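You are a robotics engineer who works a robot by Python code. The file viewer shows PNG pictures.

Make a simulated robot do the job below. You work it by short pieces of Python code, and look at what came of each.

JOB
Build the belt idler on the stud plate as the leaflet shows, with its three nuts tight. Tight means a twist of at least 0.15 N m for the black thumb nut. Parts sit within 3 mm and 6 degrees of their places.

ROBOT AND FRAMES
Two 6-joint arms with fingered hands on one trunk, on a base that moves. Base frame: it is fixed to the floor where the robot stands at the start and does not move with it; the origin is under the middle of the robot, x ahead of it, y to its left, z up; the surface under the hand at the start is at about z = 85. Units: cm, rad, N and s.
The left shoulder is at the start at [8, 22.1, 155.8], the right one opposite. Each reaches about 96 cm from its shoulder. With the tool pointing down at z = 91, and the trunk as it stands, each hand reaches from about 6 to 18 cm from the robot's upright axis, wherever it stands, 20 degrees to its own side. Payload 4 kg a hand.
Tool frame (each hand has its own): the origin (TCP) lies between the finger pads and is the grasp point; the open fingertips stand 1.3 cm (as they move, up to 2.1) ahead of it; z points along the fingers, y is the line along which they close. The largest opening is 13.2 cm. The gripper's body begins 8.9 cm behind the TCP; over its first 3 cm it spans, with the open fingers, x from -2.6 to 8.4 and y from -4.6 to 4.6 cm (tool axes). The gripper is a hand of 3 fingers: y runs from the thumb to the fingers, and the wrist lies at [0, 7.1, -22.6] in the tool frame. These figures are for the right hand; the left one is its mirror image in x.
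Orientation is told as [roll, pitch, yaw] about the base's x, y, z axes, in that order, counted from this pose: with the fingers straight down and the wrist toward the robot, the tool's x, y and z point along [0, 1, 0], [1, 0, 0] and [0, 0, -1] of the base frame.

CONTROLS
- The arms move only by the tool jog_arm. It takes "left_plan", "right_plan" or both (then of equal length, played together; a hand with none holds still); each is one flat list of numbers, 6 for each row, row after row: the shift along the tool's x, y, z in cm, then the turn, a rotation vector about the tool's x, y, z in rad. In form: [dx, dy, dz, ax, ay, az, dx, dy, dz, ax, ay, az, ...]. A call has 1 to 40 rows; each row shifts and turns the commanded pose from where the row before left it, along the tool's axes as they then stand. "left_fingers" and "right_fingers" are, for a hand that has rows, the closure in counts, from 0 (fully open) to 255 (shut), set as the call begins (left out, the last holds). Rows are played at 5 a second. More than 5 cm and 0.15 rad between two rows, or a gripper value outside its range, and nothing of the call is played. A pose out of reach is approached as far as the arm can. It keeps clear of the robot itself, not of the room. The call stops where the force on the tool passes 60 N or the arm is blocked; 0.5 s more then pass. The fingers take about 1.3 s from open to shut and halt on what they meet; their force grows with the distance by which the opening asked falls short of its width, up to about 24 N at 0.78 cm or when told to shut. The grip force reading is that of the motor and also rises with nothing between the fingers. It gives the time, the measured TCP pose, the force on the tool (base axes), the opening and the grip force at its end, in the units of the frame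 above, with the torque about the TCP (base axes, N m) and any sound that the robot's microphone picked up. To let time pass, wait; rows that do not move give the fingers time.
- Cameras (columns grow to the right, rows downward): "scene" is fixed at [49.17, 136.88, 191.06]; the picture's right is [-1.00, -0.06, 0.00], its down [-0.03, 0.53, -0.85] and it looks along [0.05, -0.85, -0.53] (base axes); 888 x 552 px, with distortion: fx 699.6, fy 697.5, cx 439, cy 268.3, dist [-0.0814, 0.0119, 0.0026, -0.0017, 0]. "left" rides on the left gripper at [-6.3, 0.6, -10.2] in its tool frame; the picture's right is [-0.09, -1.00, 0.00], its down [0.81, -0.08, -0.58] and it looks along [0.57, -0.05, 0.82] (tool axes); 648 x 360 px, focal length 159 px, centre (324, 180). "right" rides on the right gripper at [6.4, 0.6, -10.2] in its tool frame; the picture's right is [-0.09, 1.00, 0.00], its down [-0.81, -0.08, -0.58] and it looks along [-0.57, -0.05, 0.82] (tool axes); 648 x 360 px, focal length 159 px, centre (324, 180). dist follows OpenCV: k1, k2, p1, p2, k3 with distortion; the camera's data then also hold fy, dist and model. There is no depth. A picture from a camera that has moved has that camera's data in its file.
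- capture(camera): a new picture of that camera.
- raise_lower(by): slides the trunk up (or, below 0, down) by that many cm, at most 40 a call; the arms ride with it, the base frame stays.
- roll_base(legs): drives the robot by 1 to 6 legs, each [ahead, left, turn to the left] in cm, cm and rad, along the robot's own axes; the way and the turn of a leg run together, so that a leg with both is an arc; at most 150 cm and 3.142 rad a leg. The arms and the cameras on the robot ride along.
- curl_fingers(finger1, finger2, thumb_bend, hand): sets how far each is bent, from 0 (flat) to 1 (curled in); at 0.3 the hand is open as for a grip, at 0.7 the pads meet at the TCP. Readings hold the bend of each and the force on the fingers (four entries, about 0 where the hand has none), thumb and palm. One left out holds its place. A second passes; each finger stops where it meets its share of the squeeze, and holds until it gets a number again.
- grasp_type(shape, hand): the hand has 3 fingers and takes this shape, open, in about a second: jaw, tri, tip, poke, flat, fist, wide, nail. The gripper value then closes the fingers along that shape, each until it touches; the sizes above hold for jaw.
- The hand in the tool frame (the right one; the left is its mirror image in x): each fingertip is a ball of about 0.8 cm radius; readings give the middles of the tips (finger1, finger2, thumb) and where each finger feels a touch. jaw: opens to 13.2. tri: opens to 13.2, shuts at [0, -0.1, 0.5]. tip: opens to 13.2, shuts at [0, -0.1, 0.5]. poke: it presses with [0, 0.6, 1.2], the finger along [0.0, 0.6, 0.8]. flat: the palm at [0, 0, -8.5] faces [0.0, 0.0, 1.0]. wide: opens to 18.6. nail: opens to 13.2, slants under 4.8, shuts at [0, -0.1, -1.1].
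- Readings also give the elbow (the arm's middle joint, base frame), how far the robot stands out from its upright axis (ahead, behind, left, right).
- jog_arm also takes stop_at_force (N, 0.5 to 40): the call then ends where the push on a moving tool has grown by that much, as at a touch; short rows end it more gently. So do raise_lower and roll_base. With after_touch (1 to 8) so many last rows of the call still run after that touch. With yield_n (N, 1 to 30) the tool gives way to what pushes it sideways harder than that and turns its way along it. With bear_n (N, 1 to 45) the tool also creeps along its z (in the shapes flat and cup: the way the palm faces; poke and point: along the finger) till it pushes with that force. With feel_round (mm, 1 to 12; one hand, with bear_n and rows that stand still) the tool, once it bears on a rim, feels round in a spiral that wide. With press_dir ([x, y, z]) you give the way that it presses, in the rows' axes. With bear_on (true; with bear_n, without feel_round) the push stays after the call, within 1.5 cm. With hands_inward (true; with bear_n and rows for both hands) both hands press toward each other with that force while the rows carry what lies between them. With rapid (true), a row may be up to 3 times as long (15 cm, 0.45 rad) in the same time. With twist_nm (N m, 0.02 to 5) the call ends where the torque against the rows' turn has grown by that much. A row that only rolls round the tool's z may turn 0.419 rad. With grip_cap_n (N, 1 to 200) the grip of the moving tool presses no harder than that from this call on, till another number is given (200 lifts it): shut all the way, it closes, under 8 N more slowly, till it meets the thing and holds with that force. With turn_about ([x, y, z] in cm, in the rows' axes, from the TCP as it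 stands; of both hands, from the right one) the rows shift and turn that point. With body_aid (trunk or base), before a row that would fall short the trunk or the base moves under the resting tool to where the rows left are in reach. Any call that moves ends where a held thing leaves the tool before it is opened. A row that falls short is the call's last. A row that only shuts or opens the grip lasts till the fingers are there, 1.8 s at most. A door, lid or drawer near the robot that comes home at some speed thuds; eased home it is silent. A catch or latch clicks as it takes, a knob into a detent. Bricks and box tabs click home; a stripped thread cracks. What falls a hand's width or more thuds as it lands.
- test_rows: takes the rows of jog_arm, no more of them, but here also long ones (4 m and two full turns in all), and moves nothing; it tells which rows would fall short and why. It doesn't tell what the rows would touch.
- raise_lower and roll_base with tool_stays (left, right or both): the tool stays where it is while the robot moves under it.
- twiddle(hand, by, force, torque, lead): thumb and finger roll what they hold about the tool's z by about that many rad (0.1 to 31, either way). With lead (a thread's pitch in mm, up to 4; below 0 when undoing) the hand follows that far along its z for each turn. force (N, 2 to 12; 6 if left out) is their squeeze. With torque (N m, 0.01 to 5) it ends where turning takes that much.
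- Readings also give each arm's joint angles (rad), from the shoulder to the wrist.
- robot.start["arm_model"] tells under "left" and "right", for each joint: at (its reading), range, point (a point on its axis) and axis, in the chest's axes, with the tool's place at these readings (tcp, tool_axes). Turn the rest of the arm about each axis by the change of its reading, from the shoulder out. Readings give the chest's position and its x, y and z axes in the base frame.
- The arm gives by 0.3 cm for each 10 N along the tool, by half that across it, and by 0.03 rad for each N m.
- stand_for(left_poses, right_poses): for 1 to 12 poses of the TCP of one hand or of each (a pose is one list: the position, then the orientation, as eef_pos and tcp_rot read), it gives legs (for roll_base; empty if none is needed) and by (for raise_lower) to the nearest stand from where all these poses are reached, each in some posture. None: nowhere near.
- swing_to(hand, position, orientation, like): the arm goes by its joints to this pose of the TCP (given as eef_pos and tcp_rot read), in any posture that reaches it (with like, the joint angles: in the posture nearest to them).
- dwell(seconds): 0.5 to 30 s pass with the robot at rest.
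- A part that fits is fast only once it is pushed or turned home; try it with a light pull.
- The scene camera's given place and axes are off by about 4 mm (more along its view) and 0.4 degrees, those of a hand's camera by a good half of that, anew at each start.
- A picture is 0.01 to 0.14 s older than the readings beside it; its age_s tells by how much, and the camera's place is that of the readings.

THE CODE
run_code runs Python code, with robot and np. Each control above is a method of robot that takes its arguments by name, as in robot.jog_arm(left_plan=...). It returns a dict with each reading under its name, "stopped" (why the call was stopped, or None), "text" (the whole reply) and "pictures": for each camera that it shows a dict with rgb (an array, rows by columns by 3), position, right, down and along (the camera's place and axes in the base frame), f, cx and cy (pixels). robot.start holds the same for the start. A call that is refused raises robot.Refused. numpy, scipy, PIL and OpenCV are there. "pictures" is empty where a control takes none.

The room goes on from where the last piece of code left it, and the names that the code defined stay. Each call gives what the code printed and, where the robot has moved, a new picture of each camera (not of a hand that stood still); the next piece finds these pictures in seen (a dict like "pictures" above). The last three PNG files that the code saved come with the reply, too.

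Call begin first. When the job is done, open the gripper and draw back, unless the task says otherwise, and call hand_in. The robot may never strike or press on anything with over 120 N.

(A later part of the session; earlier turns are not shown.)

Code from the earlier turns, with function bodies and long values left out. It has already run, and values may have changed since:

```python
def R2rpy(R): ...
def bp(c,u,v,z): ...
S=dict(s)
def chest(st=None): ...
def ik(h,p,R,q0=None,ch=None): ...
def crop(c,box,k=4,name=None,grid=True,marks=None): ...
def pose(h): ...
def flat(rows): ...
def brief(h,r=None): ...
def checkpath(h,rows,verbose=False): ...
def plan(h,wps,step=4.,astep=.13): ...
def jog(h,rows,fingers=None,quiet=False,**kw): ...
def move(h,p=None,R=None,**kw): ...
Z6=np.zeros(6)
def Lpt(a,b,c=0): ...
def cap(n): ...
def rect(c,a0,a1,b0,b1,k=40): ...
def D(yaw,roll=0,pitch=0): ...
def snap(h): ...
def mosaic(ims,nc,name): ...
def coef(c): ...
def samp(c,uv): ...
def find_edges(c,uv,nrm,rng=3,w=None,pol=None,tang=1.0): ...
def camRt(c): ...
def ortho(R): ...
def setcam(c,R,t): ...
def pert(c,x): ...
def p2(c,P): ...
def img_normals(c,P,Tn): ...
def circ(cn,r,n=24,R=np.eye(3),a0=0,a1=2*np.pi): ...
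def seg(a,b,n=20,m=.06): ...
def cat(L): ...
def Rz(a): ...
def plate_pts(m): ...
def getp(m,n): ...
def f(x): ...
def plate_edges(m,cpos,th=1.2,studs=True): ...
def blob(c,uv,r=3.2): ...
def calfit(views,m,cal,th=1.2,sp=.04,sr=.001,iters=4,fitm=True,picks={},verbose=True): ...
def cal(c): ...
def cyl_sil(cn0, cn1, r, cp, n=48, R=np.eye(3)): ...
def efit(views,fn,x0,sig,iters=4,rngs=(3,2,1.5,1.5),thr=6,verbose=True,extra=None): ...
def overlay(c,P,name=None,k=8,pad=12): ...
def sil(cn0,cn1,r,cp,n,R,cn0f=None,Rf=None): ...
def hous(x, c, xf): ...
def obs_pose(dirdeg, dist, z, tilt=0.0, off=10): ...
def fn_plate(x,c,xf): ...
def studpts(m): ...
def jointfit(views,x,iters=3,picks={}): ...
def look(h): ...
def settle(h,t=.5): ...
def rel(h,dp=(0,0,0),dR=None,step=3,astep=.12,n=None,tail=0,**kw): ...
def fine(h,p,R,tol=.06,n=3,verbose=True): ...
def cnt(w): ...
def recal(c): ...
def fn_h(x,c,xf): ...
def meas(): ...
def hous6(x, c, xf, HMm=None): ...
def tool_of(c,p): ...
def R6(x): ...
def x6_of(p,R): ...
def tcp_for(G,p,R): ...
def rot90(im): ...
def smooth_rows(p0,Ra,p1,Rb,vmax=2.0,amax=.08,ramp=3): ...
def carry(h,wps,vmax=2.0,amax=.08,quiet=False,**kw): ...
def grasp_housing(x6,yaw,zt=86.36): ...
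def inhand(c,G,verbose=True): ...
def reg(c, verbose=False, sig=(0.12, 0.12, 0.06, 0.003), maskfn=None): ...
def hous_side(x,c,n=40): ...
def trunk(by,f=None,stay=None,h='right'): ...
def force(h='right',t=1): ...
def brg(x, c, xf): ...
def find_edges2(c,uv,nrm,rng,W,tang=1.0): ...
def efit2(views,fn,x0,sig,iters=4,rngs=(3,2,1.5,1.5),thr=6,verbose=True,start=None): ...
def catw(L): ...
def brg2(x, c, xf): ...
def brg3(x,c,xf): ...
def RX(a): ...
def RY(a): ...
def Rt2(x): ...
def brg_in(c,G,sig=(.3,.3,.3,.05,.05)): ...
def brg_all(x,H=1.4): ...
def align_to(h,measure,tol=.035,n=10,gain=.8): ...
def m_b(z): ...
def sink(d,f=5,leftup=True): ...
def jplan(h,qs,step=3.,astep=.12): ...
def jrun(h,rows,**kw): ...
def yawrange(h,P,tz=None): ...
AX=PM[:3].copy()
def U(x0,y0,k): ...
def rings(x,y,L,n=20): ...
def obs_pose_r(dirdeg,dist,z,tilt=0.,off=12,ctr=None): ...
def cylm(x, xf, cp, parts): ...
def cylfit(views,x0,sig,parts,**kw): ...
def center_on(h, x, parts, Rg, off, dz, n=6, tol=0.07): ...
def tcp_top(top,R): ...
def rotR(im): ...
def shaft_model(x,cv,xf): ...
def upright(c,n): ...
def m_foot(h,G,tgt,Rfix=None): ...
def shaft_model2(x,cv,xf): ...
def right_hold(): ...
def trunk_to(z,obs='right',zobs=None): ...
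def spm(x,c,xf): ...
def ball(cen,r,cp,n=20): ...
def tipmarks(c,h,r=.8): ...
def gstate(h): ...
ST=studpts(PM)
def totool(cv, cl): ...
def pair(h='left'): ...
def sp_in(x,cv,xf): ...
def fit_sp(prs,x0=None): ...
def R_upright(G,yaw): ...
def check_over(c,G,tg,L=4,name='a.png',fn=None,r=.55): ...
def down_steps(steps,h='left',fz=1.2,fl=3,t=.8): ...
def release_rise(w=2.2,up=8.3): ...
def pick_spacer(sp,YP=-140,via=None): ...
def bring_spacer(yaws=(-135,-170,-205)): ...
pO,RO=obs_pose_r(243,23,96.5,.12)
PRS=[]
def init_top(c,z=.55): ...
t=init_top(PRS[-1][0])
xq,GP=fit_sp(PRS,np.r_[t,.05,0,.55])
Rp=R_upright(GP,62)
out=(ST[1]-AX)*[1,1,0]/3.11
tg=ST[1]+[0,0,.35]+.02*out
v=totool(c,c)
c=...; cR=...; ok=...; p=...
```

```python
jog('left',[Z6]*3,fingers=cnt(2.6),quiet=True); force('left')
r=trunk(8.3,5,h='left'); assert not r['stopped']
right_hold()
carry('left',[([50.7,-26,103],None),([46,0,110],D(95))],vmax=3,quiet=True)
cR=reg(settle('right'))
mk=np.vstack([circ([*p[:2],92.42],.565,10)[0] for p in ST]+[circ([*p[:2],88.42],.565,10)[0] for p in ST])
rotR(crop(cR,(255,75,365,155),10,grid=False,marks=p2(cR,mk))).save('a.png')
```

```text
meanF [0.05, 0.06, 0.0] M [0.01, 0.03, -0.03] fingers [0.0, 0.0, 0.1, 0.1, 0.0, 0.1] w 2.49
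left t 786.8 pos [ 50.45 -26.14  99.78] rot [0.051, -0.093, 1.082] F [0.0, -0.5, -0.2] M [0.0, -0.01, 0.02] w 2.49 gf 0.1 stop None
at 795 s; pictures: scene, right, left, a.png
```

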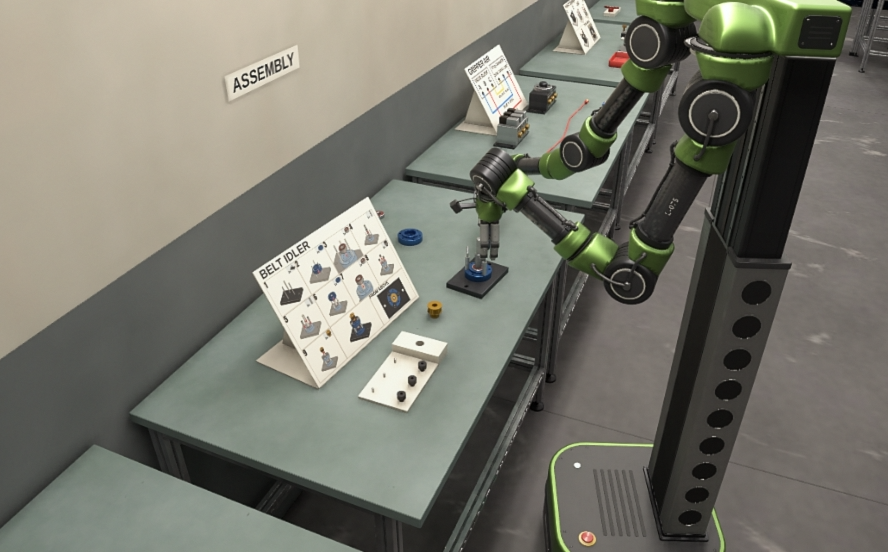

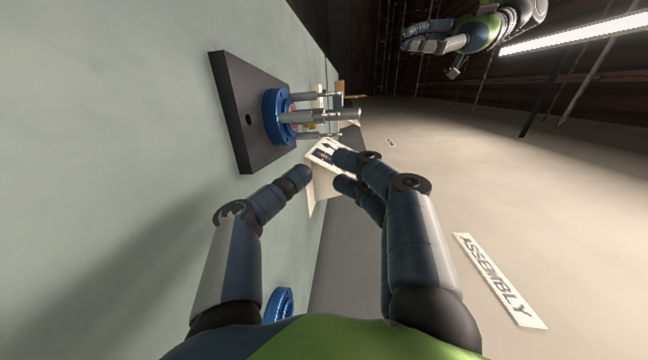

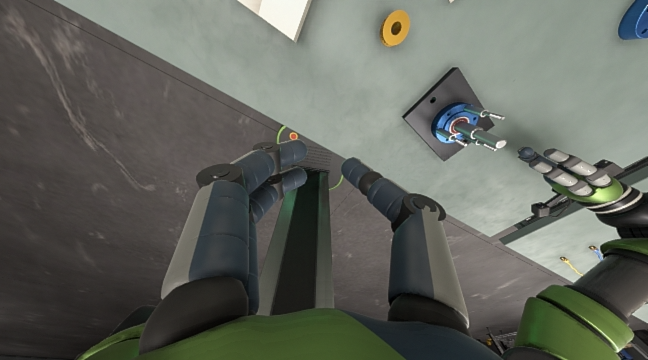

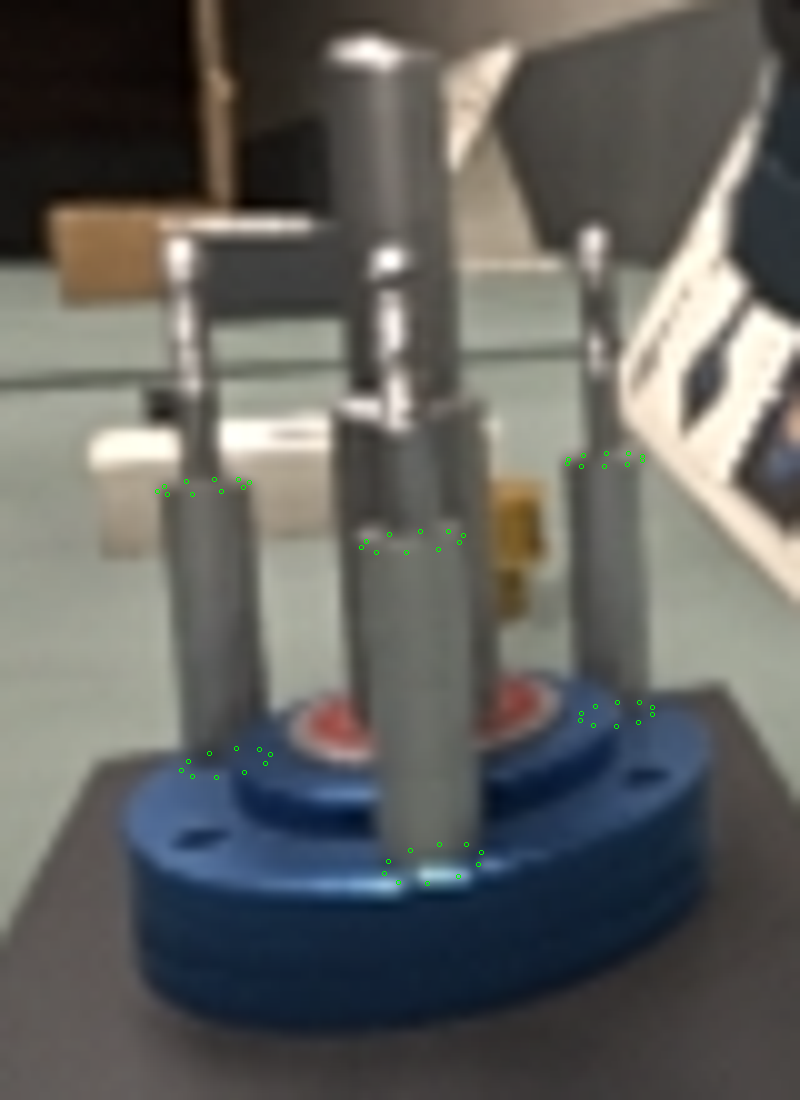

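```python
for P in ([33,22,112],[35,25,110],[36,28,108]):
    print(P,checkpath('left',plan('left',[(P,D(125))])))
carry('right',[(pO+[-2,-6,8],None)],vmax=2,quiet=True)
q1,e,m=ik('right',np.array([46,-54,104.]),D(105),[.6,.1,0,1.8,-.5,-1.4,-2.4]); print(q1,e,m)
rows,pts=jplan('right',[q1])
for p,R in pts[::2]: print(p,R2rpy(R),'cam',p+R@[8,0,-10])
print(robot.test_rows(right_plan=flat(rows))['text'])
```

```text
[33, 22, 112] (np.float64(0.0), np.float64(0.03), array([ 0.27, -0.29,  0.  ,  2.54,  0.69, -1.88,  2.26]))
[35, 25, 110] (np.float64(0.0), np.float64(0.12), array([ 0.36, -0.24,  0.  ,  2.43,  0.72, -1.89,  2.16]))
[36, 28, 108] (np.float64(0.0), np.float64(0.11), array([ 0.45, -0.21,  0.  ,  2.34,  0.73, -1.89,  2.06]))
[ 0.6   0.2   0.    1.76 -0.44 -1.41 -2.49] 4.889464843163142e-11 0.5150655164819948
[ 44.1  -44.51 101.51] [-0.09 -1.34  1.44] cam [ 34.07 -52.2  103.58]
[ 44.5  -45.01  99.39] [-0.12 -1.12  1.53] cam [ 35.02 -52.68 103.3 ]
[ 44.85 -46.23  98.1 ] [-0.12 -0.89  1.6 ] cam [ 35.91 -53.47 103.72]
[ 45.23 -48.    97.82] [-0.1  -0.67  1.66] cam [ 36.76 -54.41 104.97]
[ 45.65 -50.07  98.66] [-0.08 -0.44  1.72] cam [ 37.56 -55.31 107.1 ]
[ 46.08 -52.21 100.7 ] [-0.05 -0.22  1.77] cam [ 38.23 -55.98 110.1 ]
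[ 46.43 -54.16 103.91] [-0.    0.    1.83] cam [ 38.7  -56.23 113.91]
every row is in reach
right fingertips at the last pose, as now bent (base frame): [[44.9, -52.9, 103.4], [47.2, -52.4, 103.4], [46.9, -55.8, 103.5]]
at 797 s; pictures: scene, right
```

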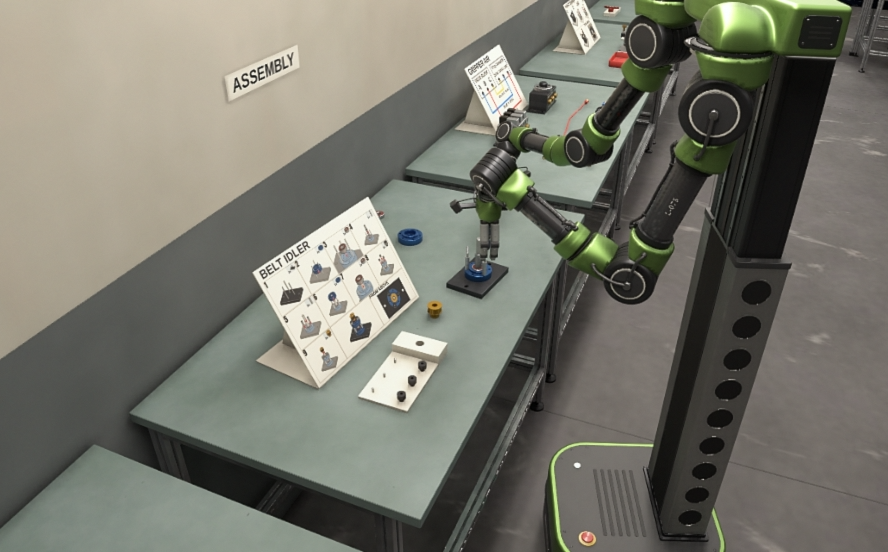

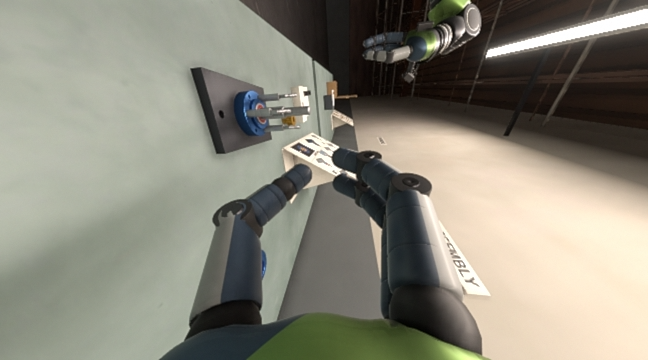

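```python
import inspect,time
names="upd pose D RX RY Rz fk ik checkpath plan yawrange jog move path rel carry jplan jrun cnt trunk trunk_to down_steps sink force gstate look settle reg tool_of proj p2 bp tri crop overlay mosaic rot90 rotR efit efit2 circ seg hous6 R6 x6_of grasp_housing inhand tcp_for hous_side brg2 brg3 brg_in brg_all cylm cylfit center_on tipmarks align_to m_foot R_upright pair totool fit_sp sp_in init_top check_over obs_pose obs_pose_r right_hold".split()
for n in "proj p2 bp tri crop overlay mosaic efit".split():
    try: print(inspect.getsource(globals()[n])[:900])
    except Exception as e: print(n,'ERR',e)
print(len(rows)); print(checkpath('right',rows))
jrun('right',rows)
print(pose('right'),S['right_joint angles'],S['right_elbow'])
```

```text
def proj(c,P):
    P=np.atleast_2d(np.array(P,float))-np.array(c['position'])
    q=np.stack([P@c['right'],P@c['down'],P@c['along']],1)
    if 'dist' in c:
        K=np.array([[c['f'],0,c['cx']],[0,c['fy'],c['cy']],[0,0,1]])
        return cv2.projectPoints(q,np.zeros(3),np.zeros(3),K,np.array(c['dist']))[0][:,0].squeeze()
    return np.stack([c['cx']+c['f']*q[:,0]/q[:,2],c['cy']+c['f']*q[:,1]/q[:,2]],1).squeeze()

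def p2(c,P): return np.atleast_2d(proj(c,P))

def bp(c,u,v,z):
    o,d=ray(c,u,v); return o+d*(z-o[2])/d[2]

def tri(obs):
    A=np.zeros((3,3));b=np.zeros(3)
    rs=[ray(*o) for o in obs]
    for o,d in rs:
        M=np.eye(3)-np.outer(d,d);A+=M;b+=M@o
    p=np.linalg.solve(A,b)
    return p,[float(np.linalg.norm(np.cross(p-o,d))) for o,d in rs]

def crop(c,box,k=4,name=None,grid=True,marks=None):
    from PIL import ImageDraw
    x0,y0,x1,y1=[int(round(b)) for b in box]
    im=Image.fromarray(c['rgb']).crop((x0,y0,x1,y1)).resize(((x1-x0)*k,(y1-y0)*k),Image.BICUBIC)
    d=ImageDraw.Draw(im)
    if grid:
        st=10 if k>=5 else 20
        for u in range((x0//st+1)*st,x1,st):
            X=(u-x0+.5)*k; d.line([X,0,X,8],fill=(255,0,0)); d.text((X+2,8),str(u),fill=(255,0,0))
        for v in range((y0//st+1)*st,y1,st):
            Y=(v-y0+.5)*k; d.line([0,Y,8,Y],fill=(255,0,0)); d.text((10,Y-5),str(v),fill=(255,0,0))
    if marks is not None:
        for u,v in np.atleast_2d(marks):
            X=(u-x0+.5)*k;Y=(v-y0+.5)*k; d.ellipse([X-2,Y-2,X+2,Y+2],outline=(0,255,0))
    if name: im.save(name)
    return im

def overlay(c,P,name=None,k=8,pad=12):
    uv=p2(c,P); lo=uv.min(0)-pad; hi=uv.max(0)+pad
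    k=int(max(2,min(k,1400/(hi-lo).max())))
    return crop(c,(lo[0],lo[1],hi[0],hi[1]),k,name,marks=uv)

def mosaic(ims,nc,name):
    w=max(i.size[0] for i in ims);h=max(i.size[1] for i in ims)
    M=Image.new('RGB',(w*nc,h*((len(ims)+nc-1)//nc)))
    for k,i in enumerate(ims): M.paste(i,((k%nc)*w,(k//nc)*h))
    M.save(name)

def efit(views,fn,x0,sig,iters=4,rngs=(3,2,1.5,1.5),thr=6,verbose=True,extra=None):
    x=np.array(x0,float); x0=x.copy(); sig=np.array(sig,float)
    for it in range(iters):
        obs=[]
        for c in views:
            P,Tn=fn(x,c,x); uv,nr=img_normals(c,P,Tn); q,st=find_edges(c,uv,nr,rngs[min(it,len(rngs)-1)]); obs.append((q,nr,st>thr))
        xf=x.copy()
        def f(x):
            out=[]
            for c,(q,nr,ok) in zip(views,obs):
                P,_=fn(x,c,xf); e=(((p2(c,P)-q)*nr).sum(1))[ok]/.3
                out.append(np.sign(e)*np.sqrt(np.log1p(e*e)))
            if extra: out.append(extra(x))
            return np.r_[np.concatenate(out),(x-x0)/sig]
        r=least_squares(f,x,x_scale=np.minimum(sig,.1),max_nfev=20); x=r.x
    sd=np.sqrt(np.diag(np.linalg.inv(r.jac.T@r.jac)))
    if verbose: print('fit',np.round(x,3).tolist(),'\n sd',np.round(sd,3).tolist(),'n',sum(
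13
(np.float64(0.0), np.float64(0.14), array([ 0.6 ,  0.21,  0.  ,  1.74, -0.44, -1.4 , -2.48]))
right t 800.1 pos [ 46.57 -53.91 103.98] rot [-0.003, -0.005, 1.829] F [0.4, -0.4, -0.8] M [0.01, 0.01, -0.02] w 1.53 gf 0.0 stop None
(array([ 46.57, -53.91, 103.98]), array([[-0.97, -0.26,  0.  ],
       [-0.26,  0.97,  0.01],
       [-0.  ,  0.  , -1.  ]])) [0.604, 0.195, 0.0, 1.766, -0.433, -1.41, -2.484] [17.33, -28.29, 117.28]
at 800 s; pictures: scene, right
```

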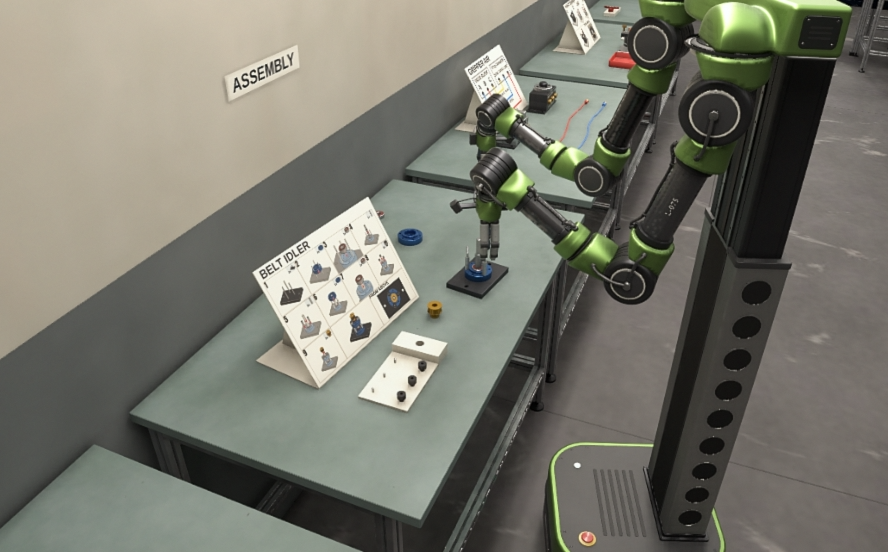

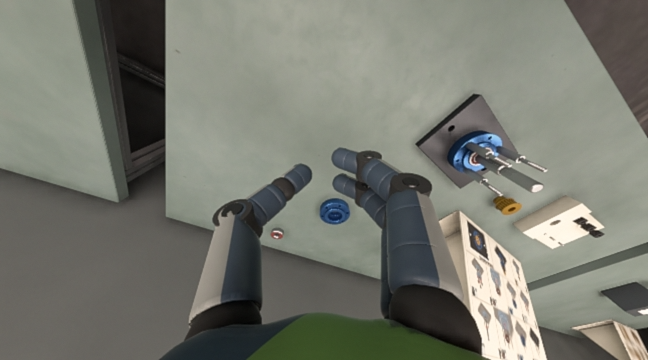

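```python
print(S['chest position'],S['left_elbow'],pose('left')[0])
for tz in (143,140,137):
    print(tz,'pick',yawrange('right',[67.7,-47.5,86.5],tz)); print(tz,'over',yawrange('right',[67.7,-47.5,95],tz)); print(tz,'mid',yawrange('right',[57,-50,98],tz))
for tz in (146,149,152,155):
    print(tz,'above plate',yawrange('right',[47.6,-26,101],tz)); print(tz,'plate',yawrange('right',[47.6,-26,97.5],tz))
```

```text
[0.28, -0.03, 153.18] [16.92, 18.28, 116.57] [ 45.96   0.18 110.27]
143 pick -240(0.76-) -225(0.42-) -195(0.07+) -180(0.44+) -165(0.78+) -150(0.67+) -135(0.46+) 90(0.47-) 105(0.68-) 120(0.76-)
143 over -240(0.62-) -225(0.32-) -180(0.34+) -165(0.64+) -150(0.66+) -135(0.54+) -120(0.43+) -105(0.35+) 60(0.35-) 75(0.44-) 90(0.55-) 105(0.67-) 120(0.62-)
143 mid -240(0.41-) -225(0.15-) -195(0.13+) -180(0.40+) -165(0.51+) -150(0.39+) -135(0.26+) -120(0.12+) 60(0.11-) 75(0.25-) 90(0.38-) 105(0.50-) 120(0.41-)
140 pick -240(0.70-) -225(0.38-) -195(0.05+) -180(0.40+) -165(0.72+) -150(0.80+) -135(0.66+) -120(0.40+) 75(0.42-) 90(0.67-) 105(0.81-) 120(0.70-)
140 over -240(0.58-) -225(0.30-) -180(0.32+) -165(0.60+) -150(0.60+) -135(0.48+) -120(0.36+) -105(0.26+) -90(0.22+) 45(0.21-) 60(0.26-) 75(0.37-) 90(0.49-) 105(0.60-) 120(0.58-)
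140 mid -240(0.38-) -225(0.13-) -195(0.12+) -180(0.37+) -165(0.44+) -150(0.33+) -135(0.20+) -120(0.06+) 60(0.06-) 75(0.19-) 90(0.32-) 105(0.44-) 120(0.38-)
137 pick -240(0.65-) -225(0.35-) -180(0.37+) -165(0.67+) -150(0.72+) -135(0.60+) -120(0.50+) -105(0.18+) 60(0.27-) 75(0.51-) 90(0.61-) 105(0.73-) 120(0.65-)
137 over -240(0.55-) -225(0.28-) -180(0.30+) -165(0.56+) -150(0.53+) -135(0.42+) -120(0.30+) -105(0.19+) -90(0.11+) 45(0.11-) 60(0.19-) 75(0.30-) 90(0.42-) 105(0.54-) 120(0.55-)
137 mid -240(0.35-) -225(0.11-) -195(0.10+) -180(0.34+) -165(0.38+) -150(0.27+) -135(0.14+) 75(0.14-) 90(0.26-) 105(0.37-) 120(0.35-)
146 above plate -240(0.27-) -225(0.40-) -210(0.29-) -165(0.23+) -150(0.43+) -135(0.31+) -120(0.17+) 105(0.13-) 120(0.27-)
146 plate -240(0.36-) -225(0.49-) -210(0.32-) -165(0.25+) -150(0.50+) -135(0.39+) -120(0.25+) -105(0.10+) 90(0.06-) 105(0.21-) 120(0.36-)
149 above plate -240(0.35-) -225(0.48-) -210(0.32-) -165(0.25+) -150(0.48+) -135(0.38+) -120(0.24+) -105(0.09+) 105(0.20-) 120(0.35-)
149 plate -240(0.43-) -225(0.57-) -210(0.35-) -195(0.06-) -165(0.28+) -150(0.55+) -135(0.47+) -120(0.32+) -105(0.16+) 90(0.12-) 105(0.28-) 120(0.43-)
152 above plate -240(0.42-) -225(0.56-) -210(0.35-) -195(0.05-) -165(0.28+) -150(0.55+) -135(0.46+) -120(0.31+) -105(0.15+) 90(0.11-) 105(0.27-) 120(0.42-)
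152 plate -240(0.50-) -225(0.64-) -210(0.38-) -195(0.07-) -165(0.31+) -150(0.59+) -135(0.54+) -120(0.38+) -105(0.22+) -90(0.07+) 90(0.18-) 105(0.35-) 120(0.50-)
155 above plate -240(0.49-) -225(0.63-) -210(0.38-) -195(0.07-) -165(0.30+) -150(0.59+) -135(0.53+) -120(0.37+) -105(0.21+) -90(0.06+) 90(0.17-) 105(0.33-) 120(0.49-)
155 plate -240(0.58-) -225(0.70-) -210(0.41-) -195(0.08-) -165(0.34+) -150(0.64+) -135(0.61+) -120(0.45+) -105(0.29+) -90(0.13+) 75(0.09-) 90(0.25-) 105(0.41-) 120(0.58-)
at 800 s; pictures: none, as the robot has not moved
```

```python
carry('right',[([54,-52,106],D(108))],vmax=3,quiet=True)
trunk(143-S['chest position'][2])
move('right',[66.5,-47.5,95],D(110),fingers=cnt(9.6))
c=settle('right')
best=None
x2=np.array([67.7,-47.5,85.03,0,0,0])
uv=p2(c,hous_side(x2,c)); print(uv.mean(0))
overlay(c,hous_side(x2,c),'a.png',k=8,pad=25)
```

```text
right t 803.5 pos [ 54.07 -52.42  95.87] rot [0.004, 0.0, 1.881] F [0.4, -0.3, -0.6] M [0.0, -0.01, -0.01] w 1.53 gf 0.0 stop None
right t 804.9 pos [ 66.16 -47.24  95.  ] rot [0.0, 0.002, 1.926] F [0.4, -0.4, 0.1] M [0.01, -0.01, 0.02] w 9.48 gf 0.1 stop None
[318.85 146.22]
at 805 s; pictures: scene, right, left, a.png
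```

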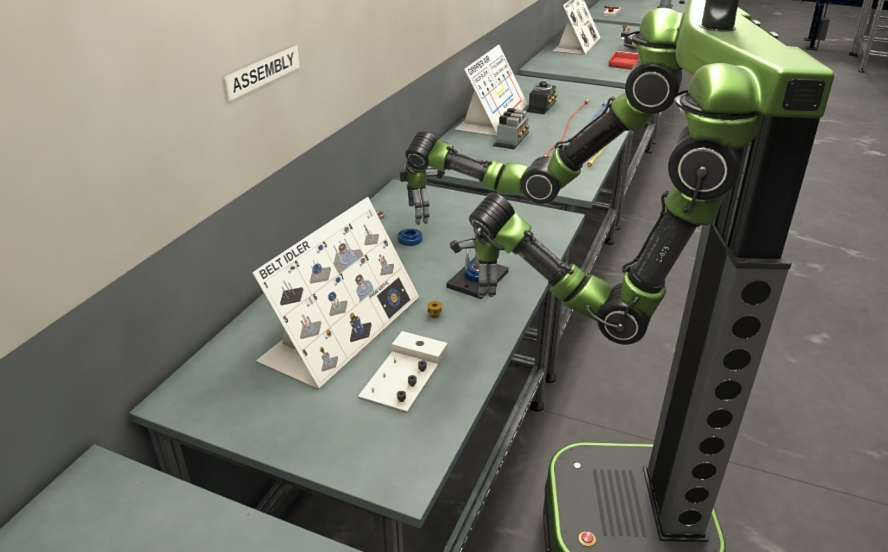

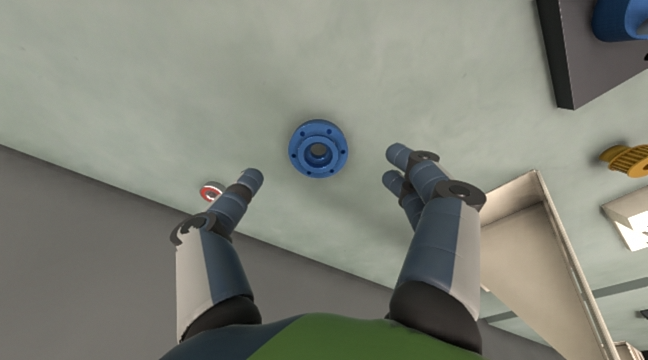

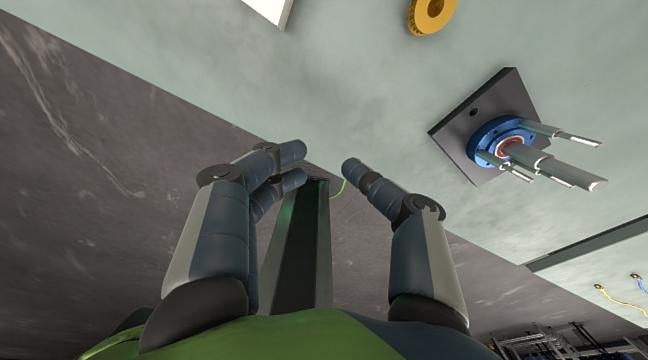

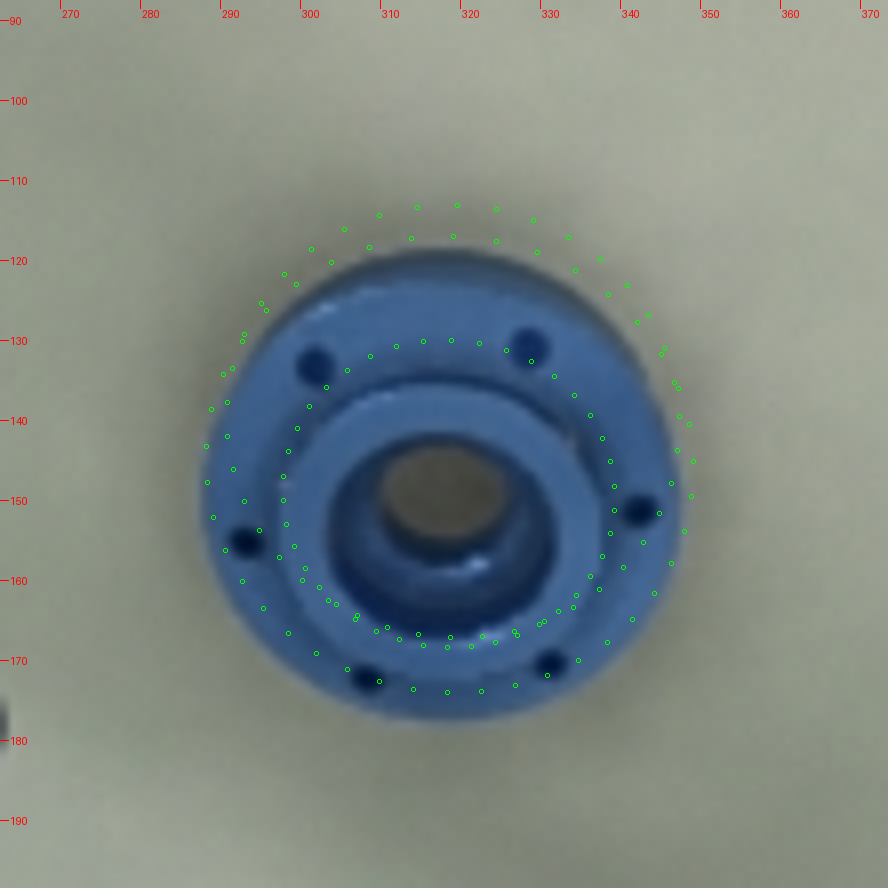

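```python
H=[(301.7,133.2),(328.6,131),(342.4,151.2),(331.3,170.4),(308.4,172.3),(293.2,155.2)]
P=np.array([bp(c,u,v,85.03+1.85) for u,v in H]); ctr=P.mean(0); a=np.arctan2(P[:,1]-ctr[1],P[:,0]-ctr[0]); print(ctr,np.degrees(a),np.linalg.norm(P-ctr,axis=1))
a0=np.angle(np.exp(6j*a).mean())/6
x2=efit([c],hous6,[ctr[0],ctr[1],85.03,a0,0,0],[.3,.3,.05,.1,.01,.01])
print(np.degrees(x2[3]))
overlay(c,hous6(x2,c,x2)[0],'a.png',k=12,pad=10)
```

```text
[ 68.33 -47.49  86.88] [-129.53  169.91  110.48   50.55   -9.63  -69.6 ] [3.12 3.11 3.11 3.1  3.13 3.11]
fit [68.344, -47.475, 85.014, -0.17, -0.004, 0.003] 
 sd [0.012, 0.008, 0.019, 0.002, 0.004, 0.004] n 208 / 210 cost 20.4
-9.760867192576082
at 805 s; pictures: a.png
```

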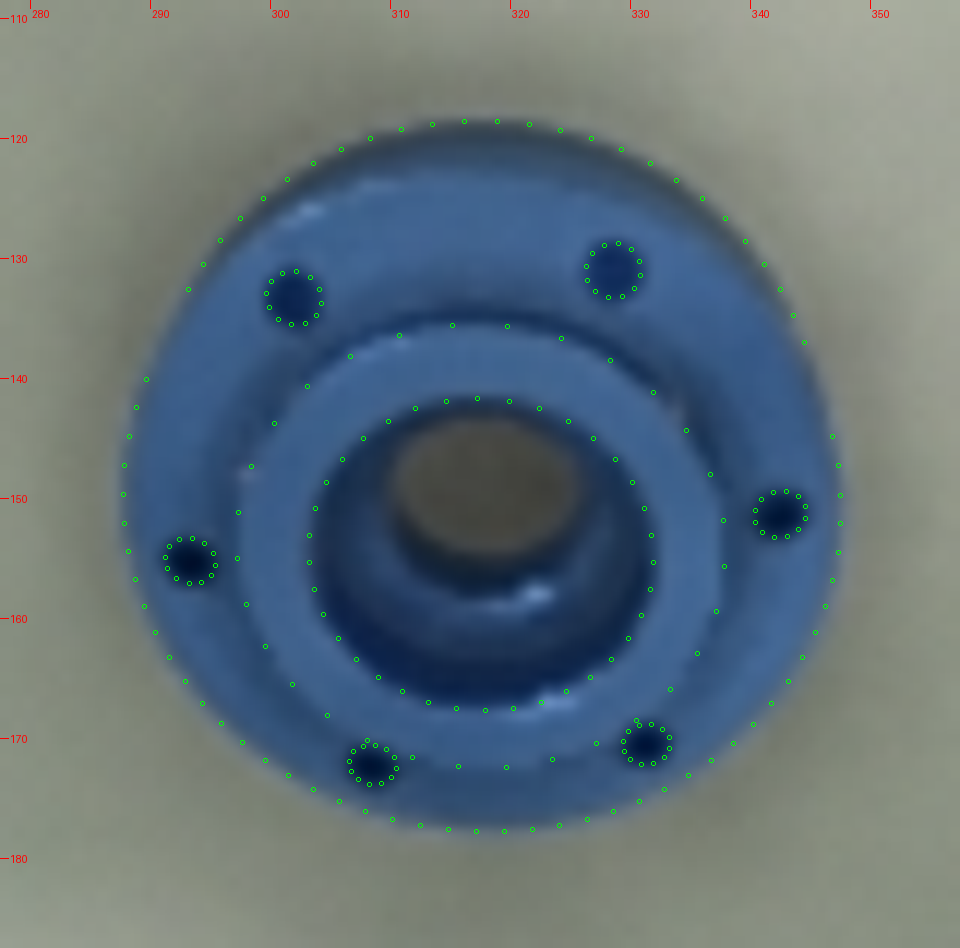

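```python
x2=grasp_housing(x2,110.2,zt=86.34)
c=look('right'); print(c['tp'],tool_of(c,x2[:3]),np.round(x2,3)); force()
overlay(c,np.vstack([hous6(x2,c,x2)[0],tipmarks(c,'right')]),'a.png',k=6,pad=10)
```

```text
right t 806.3 pos [ 68.4  -47.52  92.02] rot [-0.002, 0.002, 1.926] F [0.7, -0.5, -0.3] M [0.0, 0.01, 0.01] w 9.48 gf 0.1 stop None
fit [68.466, -47.32, 85.058, -0.17, -0.002, 0.0] 
 sd [0.008, 0.007, 0.013, 0.002, 0.004, 0.003] n 210 / 210 cost 27.2
right t 809.4 pos [ 68.58 -47.41  86.69] rot [-0.002, -0.001, 1.918] F [0.0, 0.4, 0.0] M [0.0, -0.02, -0.02] w 9.48 gf 0.0 stop None
housing in tool [0.09 0.07 1.5 ]
[ 68.49 -47.37  86.55] [0.09 0.07 1.5 ] [ 68.38 -47.33  85.06  -0.17   0.    -0.  ]
   meanF [-0.03, 0.23, -0.19] M [-0.01, 0.02, -0.02] fingers [0.0, 0.1, 0.0, 0.0, 0.0, 0.0] w 9.48
at 811 s; pictures: scene, right, a.png
```

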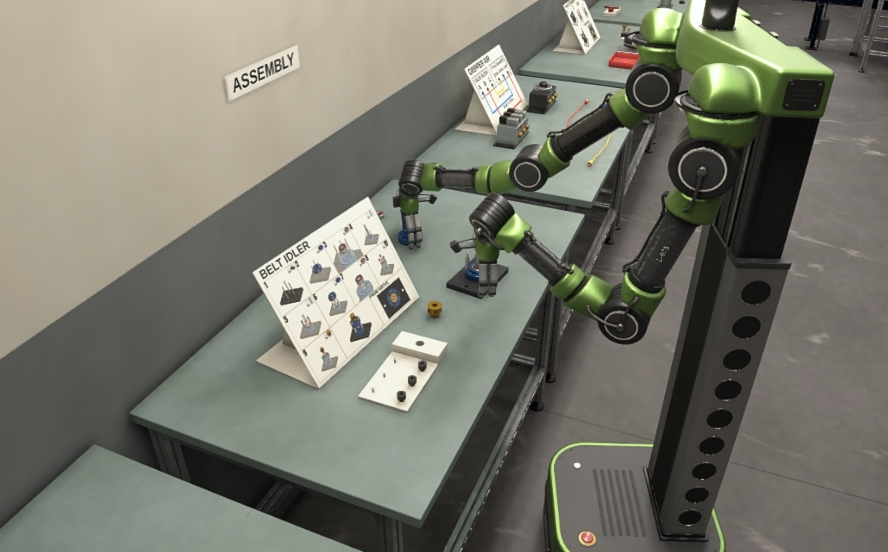

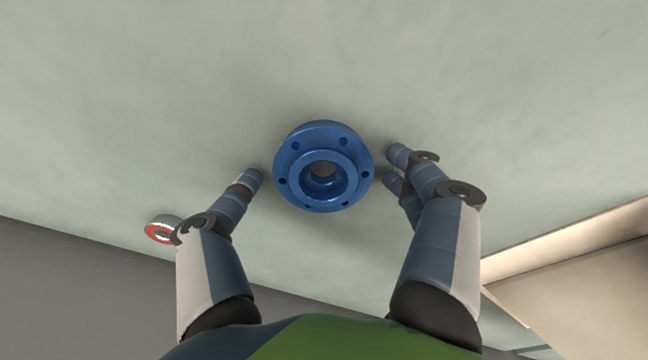

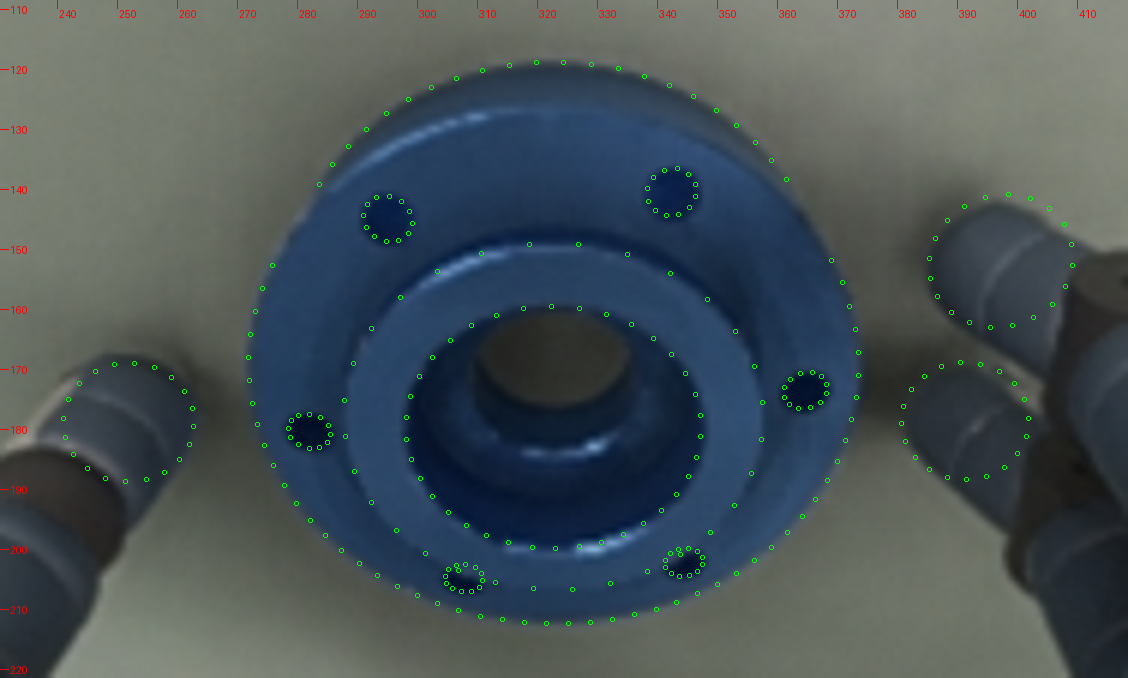

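```python
G2=(tool_of(c,x2[:3]),c['tR'].T@R6(x2))
jog('right',[Z6]*3,fingers=cnt(7.9)); 
jog('right',[Z6]*6,fingers=255,grip_cap_n=200); gstate('right')
c=settle('right'); G2,x=inhand(c,G2); force()
p,R=pose('right'); carry('right',[(p+[0,0,1.5],None)],vmax=.6)
c=settle('right',1); G2,x=inhand(c,G2); force()
c=settle('right',2); G2,x=inhand(c,G2); gstate('right')
```

```text
right t 812.2 pos [ 68.49 -47.41  86.63] rot [0.007, -0.004, 1.918] F [0.3, -0.3, -0.3] M [0.01, 0.0, -0.04] w 7.83 gf 0.0 stop None
right t 813.7 pos [ 68.49 -47.42  86.6 ] rot [0.007, -0.006, 1.918] F [-0.2, -1.4, 0.3] M [0.04, 0.01, -0.04] w 6.69 gf 24.3 stop None
   tips [[1.23, 4.31, 0.52], [-1.2, 4.39, 0.54], [0.05, -4.27, 0.35]] F [12.3, 12.1, 0.0, 0.0, 24.7, 0.1] gf 24.3 w 6.69 touch [[0.98, 3.78, 0.56], [-0.99, 3.8, 0.45], [-0.07, -3.6, 0.32]]
in hand [0.08 0.12 1.45] turned [0.008, -0.001, -0.001] tilt [-0.004, -0.003] [12.4, 12.1, 0.0, 0.0, 24.5, 0.0] 6.69
   meanF [0.26, -0.39, -0.15] M [0.06, 0.04, 0.01] fingers [12.3, 12.1, 0.0, 0.0, 24.6, 0.0] w 6.69
right t 816.8 pos [ 68.53 -47.51  88.14] rot [0.007, -0.004, 1.918] F [-0.4, -0.1, -1.6] M [0.03, -0.02, 0.01] w 6.69 gf 23.9 stop None
in hand [0.08 0.13 1.45] turned [0.001, 0.001, 0.001] tilt [-0.006, -0.001] [12.4, 12.1, 0.0, 0.0, 24.5, 0.0] 6.69
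   meanF [0.09, 0.05, -1.97] M [0.01, 0.0, 0.0] fingers [12.4, 12.3, 0.0, 0.1, 24.5, 0.0] w 6.69
in hand [0.08 0.13 1.46] turned [-0.0, -0.0, 0.0] tilt [-0.006, -0.001] [12.4, 12.1, 0.1, 0.0, 24.5, 0.0] 6.69
   tips [[1.23, 4.31, 0.52], [-1.2, 4.39, 0.54], [0.05, -4.27, 0.35]] F [12.4, 12.1, 0.1, 0.0, 24.5, 0.0] gf 23.5 w 6.69 touch [[1.01, 3.85, 0.53], [-0.93, 3.75, 0.54], [0.01, -3.6, 0.32]]
at 821 s; pictures: scene, right
```

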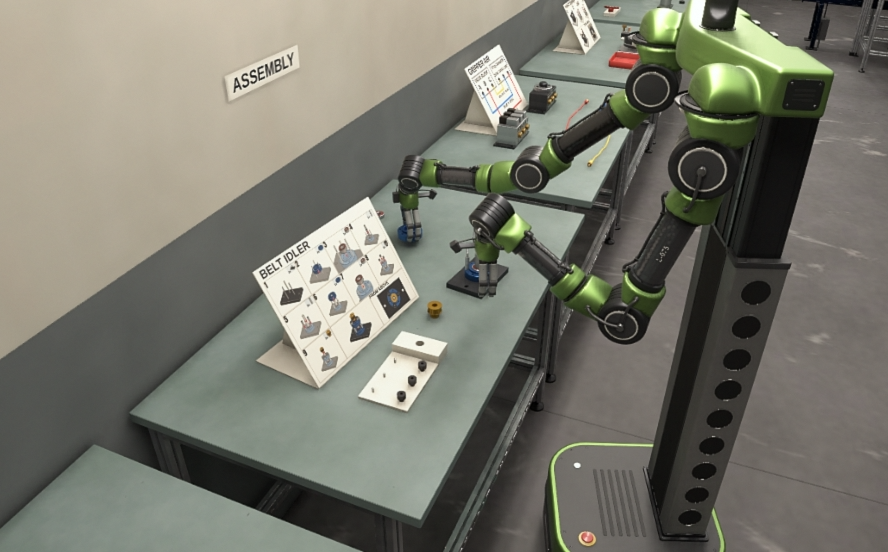

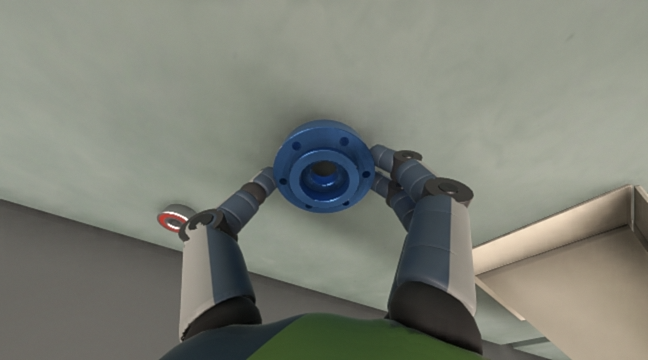

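```python
carry('right',[([54,-44,89],D(121.7))],vmax=1.2,amax=.04)
c=settle('right'); G2,x=inhand(c,G2)
print(S['left_joint angles'])
pL,RL=obs_pose(124,23,97.5,.12,12); print(pL,R2rpy(RL))
c0,A=chest()
for tz in (155,150):
  for q0 in ([0,.4,0,1.2,0,0,0],[0,.4,0,1.2,1,-.5,1],[0,.4,0,1.2,-1,-.5,-1],[0,.4,0,1.2,1,.5,-1],S['left_joint angles']):
    print(tz,ik('left',pL,RL,q0,(np.array([c0[0],c0[1],tz]),A)))
```

```text
right t 824.5 pos [ 54.1  -43.85  89.11] rot [0.0, 0.0, 2.127] F [-0.5, -0.5, -1.7] M [0.01, -0.02, -0.01] w 6.69 gf 24.2 stop None
in hand [0.1  0.13 1.48] turned [-0.0, -0.001, 0.002] tilt [-0.004, -0.01] [12.1, 12.1, 0.0, 0.1, 24.0, 0.0] 6.69
[-0.38, 0.154, 0.0, 2.012, 0.625, -1.763, 2.286]
[ 44.34 -13.95  95.68] [-0.   -1.45 -1.19]
155 (array([-0.51, -0.09,  0.  ,  1.42,  0.64, -0.8 , -1.  ]), np.float64(7.131592096166525e-12), np.float64(1.0587035007509285))
155 (array([-0.51, -0.09,  0.  ,  1.42,  0.64, -0.8 , -1.  ]), np.float64(2.096511626632234e-10), np.float64(1.0587035007457453))
155 (array([-0.51, -0.09,  0.  ,  1.42,  0.64, -0.8 , -1.  ]), np.float64(1.615745987473555e-13), np.float64(1.0587035007511014))
155 (array([-0.51, -0.09,  0.  ,  1.42,  0.64, -0.8 , -1.  ]), np.float64(2.886155783040787e-14), np.float64(1.0587035007511063))
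155 (array([-0.51, -0.09,  0.  ,  1.42,  0.64, -0.8 , -1.  ]), np.float64(8.761482894692529e-13), np.float64(1.0587035007510852))
150 (array([-0.51, -0.13,  0.  ,  1.61,  0.57, -0.93, -0.89]), np.float64(2.84115352158417e-11), np.float64(0.957440197569194))
150 (array([-0.51, -0.13,  0.  ,  1.61,  0.57, -0.93, -0.89]), np.float64(1.2484479059613596e-11), np.float64(0.9574401975700166))
150 (array([-0.51, -0.13,  0.  ,  1.61,  0.57, -0.93, -0.89]), np.float64(4.1201167220343683e-14), np.float64(0.9574401975706395))
150 (array([-0.51, -0.13,  0.  ,  1.61,  0.57, -0.93, -0.89]), np.float64(2.2221764881708244e-14), np.float64(0.9574401975706397))
150 (array([-0.51, -0.13,  0.  ,  1.61,  0.57, -0.93, -0.89]), np.float64(1.711703995075815e-14), np.float64(0.9574401975706384))
at 825 s; pictures: scene, right
```

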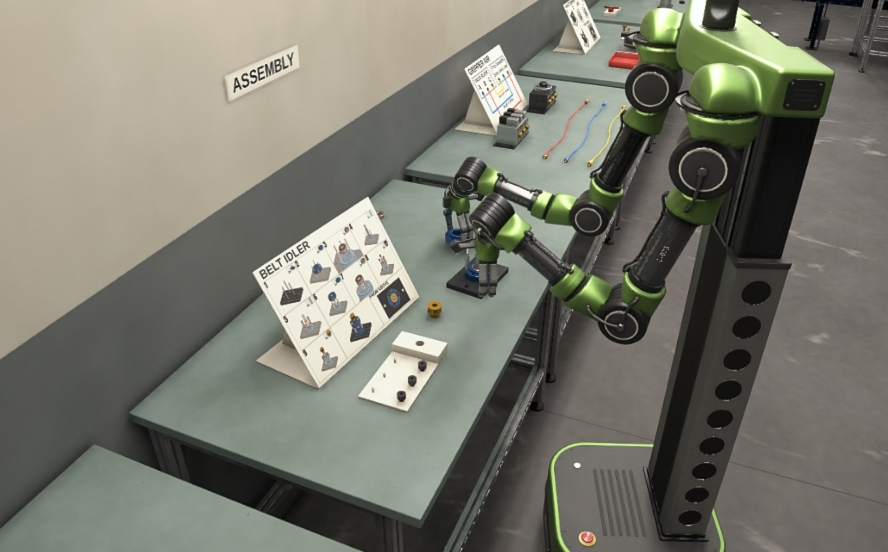

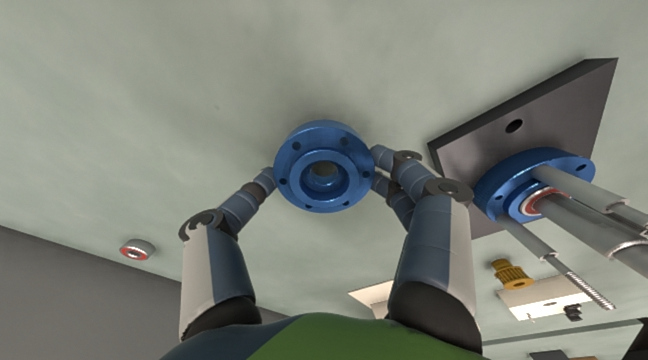

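```python
trunk(12.3)
c=settle('right'); G2,x=inhand(c,G2); print(S['chest position'])
pL,RL=obs_pose(124,25,102,.12,12)
q1,e,m=ik('left',pL,RL,[-.5,-.09,0,1.42,.64,-.8,-1]); print(q1,e,m)
rows,pts=jplan('left',[q1]); print(len(rows))
for p,R in pts: print(np.round(p,1),np.round(R[:,2],2),'cam',np.round(p+R@[-6.3,.6,-10.2],1))
print(checkpath('left',rows))
```

```text
right t 827.2 pos [ 53.93 -43.89 101.25] rot [0.001, 0.0, 2.127] F [0.1, 0.4, -2.1] M [0.01, 0.0, -0.01] w 6.69 gf 24.3 stop None
in hand [0.07 0.11 1.45] turned [0.0, 0.003, 0.002] tilt [-0.005, -0.008] [12.3, 12.0, 0.0, 0.0, 24.1, 0.0] 6.69
[0.35, -0.06, 155.49]
[-0.48 -0.17  0.    1.62  0.59 -0.92 -0.94] 2.846341812208516e-14 0.9502593687656491
27
[ 46.9  -0.2 111.4] [ 0.07 -0.   -1.  ] cam [ 52.4   0.4 122. ]
[ 47.8  -0.5 110.6] [ 0.15 -0.01 -0.99] cam [ 52.6  -0.3 121.7]
[ 48.8  -0.9 109.9] [ 0.22 -0.02 -0.98] cam [ 52.7  -1.  121.3]
[ 49.7  -1.3 109.3] [ 0.29 -0.04 -0.96] cam [ 52.8  -1.7 120.9]
[ 50.5  -1.7 108.7] [ 0.35 -0.06 -0.93] cam [ 52.7  -2.3 120.5]
[ 51.3  -2.2 108.2] [ 0.42 -0.09 -0.9 ] cam [ 52.5  -3.  120.1]
[ 52.   -2.7 107.8] [ 0.48 -0.12 -0.87] cam [ 52.3  -3.6 119.8]
[ 52.6  -3.2 107.4] [ 0.53 -0.15 -0.83] cam [ 51.9  -4.2 119.3]
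[ 53.2  -3.8 107.1] [ 0.58 -0.18 -0.79] cam [ 51.4  -4.8 118.9]
[ 53.6  -4.4 106.8] [ 0.63 -0.22 -0.75] cam [ 50.9  -5.3 118.4]
[ 53.9  -5.  106.5] [ 0.67 -0.26 -0.7 ] cam [ 50.2  -5.8 117.9]
[ 54.1  -5.6 106.3] [ 0.7  -0.31 -0.65] cam [ 49.5  -6.3 117.3]
[ 54.2  -6.2 106.1] [ 0.72 -0.35 -0.6 ] cam [ 48.7  -6.6 116.7]
[ 54.2  -6.9 105.9] [ 0.74 -0.39 -0.54] cam [ 47.9  -7.  116.1]
[ 54.   -7.5 105.7] [ 0.75 -0.44 -0.49] cam [ 46.9  -7.3 115.3]
[ 53.8  -8.1 105.5] [ 0.75 -0.49 -0.44] cam [ 45.9  -7.5 114.5]
[ 53.4  -8.7 105.2] [ 0.75 -0.53 -0.39] cam [ 44.9  -7.7 113.7]
[ 52.9  -9.3 105. ] [ 0.74 -0.58 -0.34] cam [ 43.8  -7.8 112.7]
[ 52.2  -9.8 104.7] [ 0.72 -0.63 -0.3 ] cam [ 42.7  -7.8 111.7]
[ 51.5 -10.3 104.3] [ 0.7  -0.67 -0.26] cam [ 41.6  -7.8 110.7]
[ 50.6 -10.8 103.9] [ 0.66 -0.71 -0.22] cam [ 40.5  -7.6 109.6]
[ 49.6 -11.2 103.4] [ 0.63 -0.76 -0.19] cam [ 39.4  -7.5 108.4]
[ 48.6 -11.6 102.9] [ 0.58 -0.8  -0.16] cam [ 38.2  -7.2 107.1]
[ 47.4 -11.9 102.3] [ 0.54 -0.83 -0.14] cam [ 37.1  -6.9 105.8]
[ 46.2 -12.1 101.6] [ 0.48 -0.87 -0.13] cam [ 36.   -6.5 104.5]
[ 44.9 -12.3 100.8] [ 0.43 -0.89 -0.12] cam [ 35.   -6.  103.1]
[ 43.6 -12.4  99.9] [ 0.37 -0.92 -0.12] cam [ 34.   -5.5 101.7]
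(np.float64(0.0), np.float64(0.28), array([-0.48, -0.16,  0.  ,  1.6 ,  0.6 , -0.91, -0.95]))
at 828 s; pictures: scene, right, left
```

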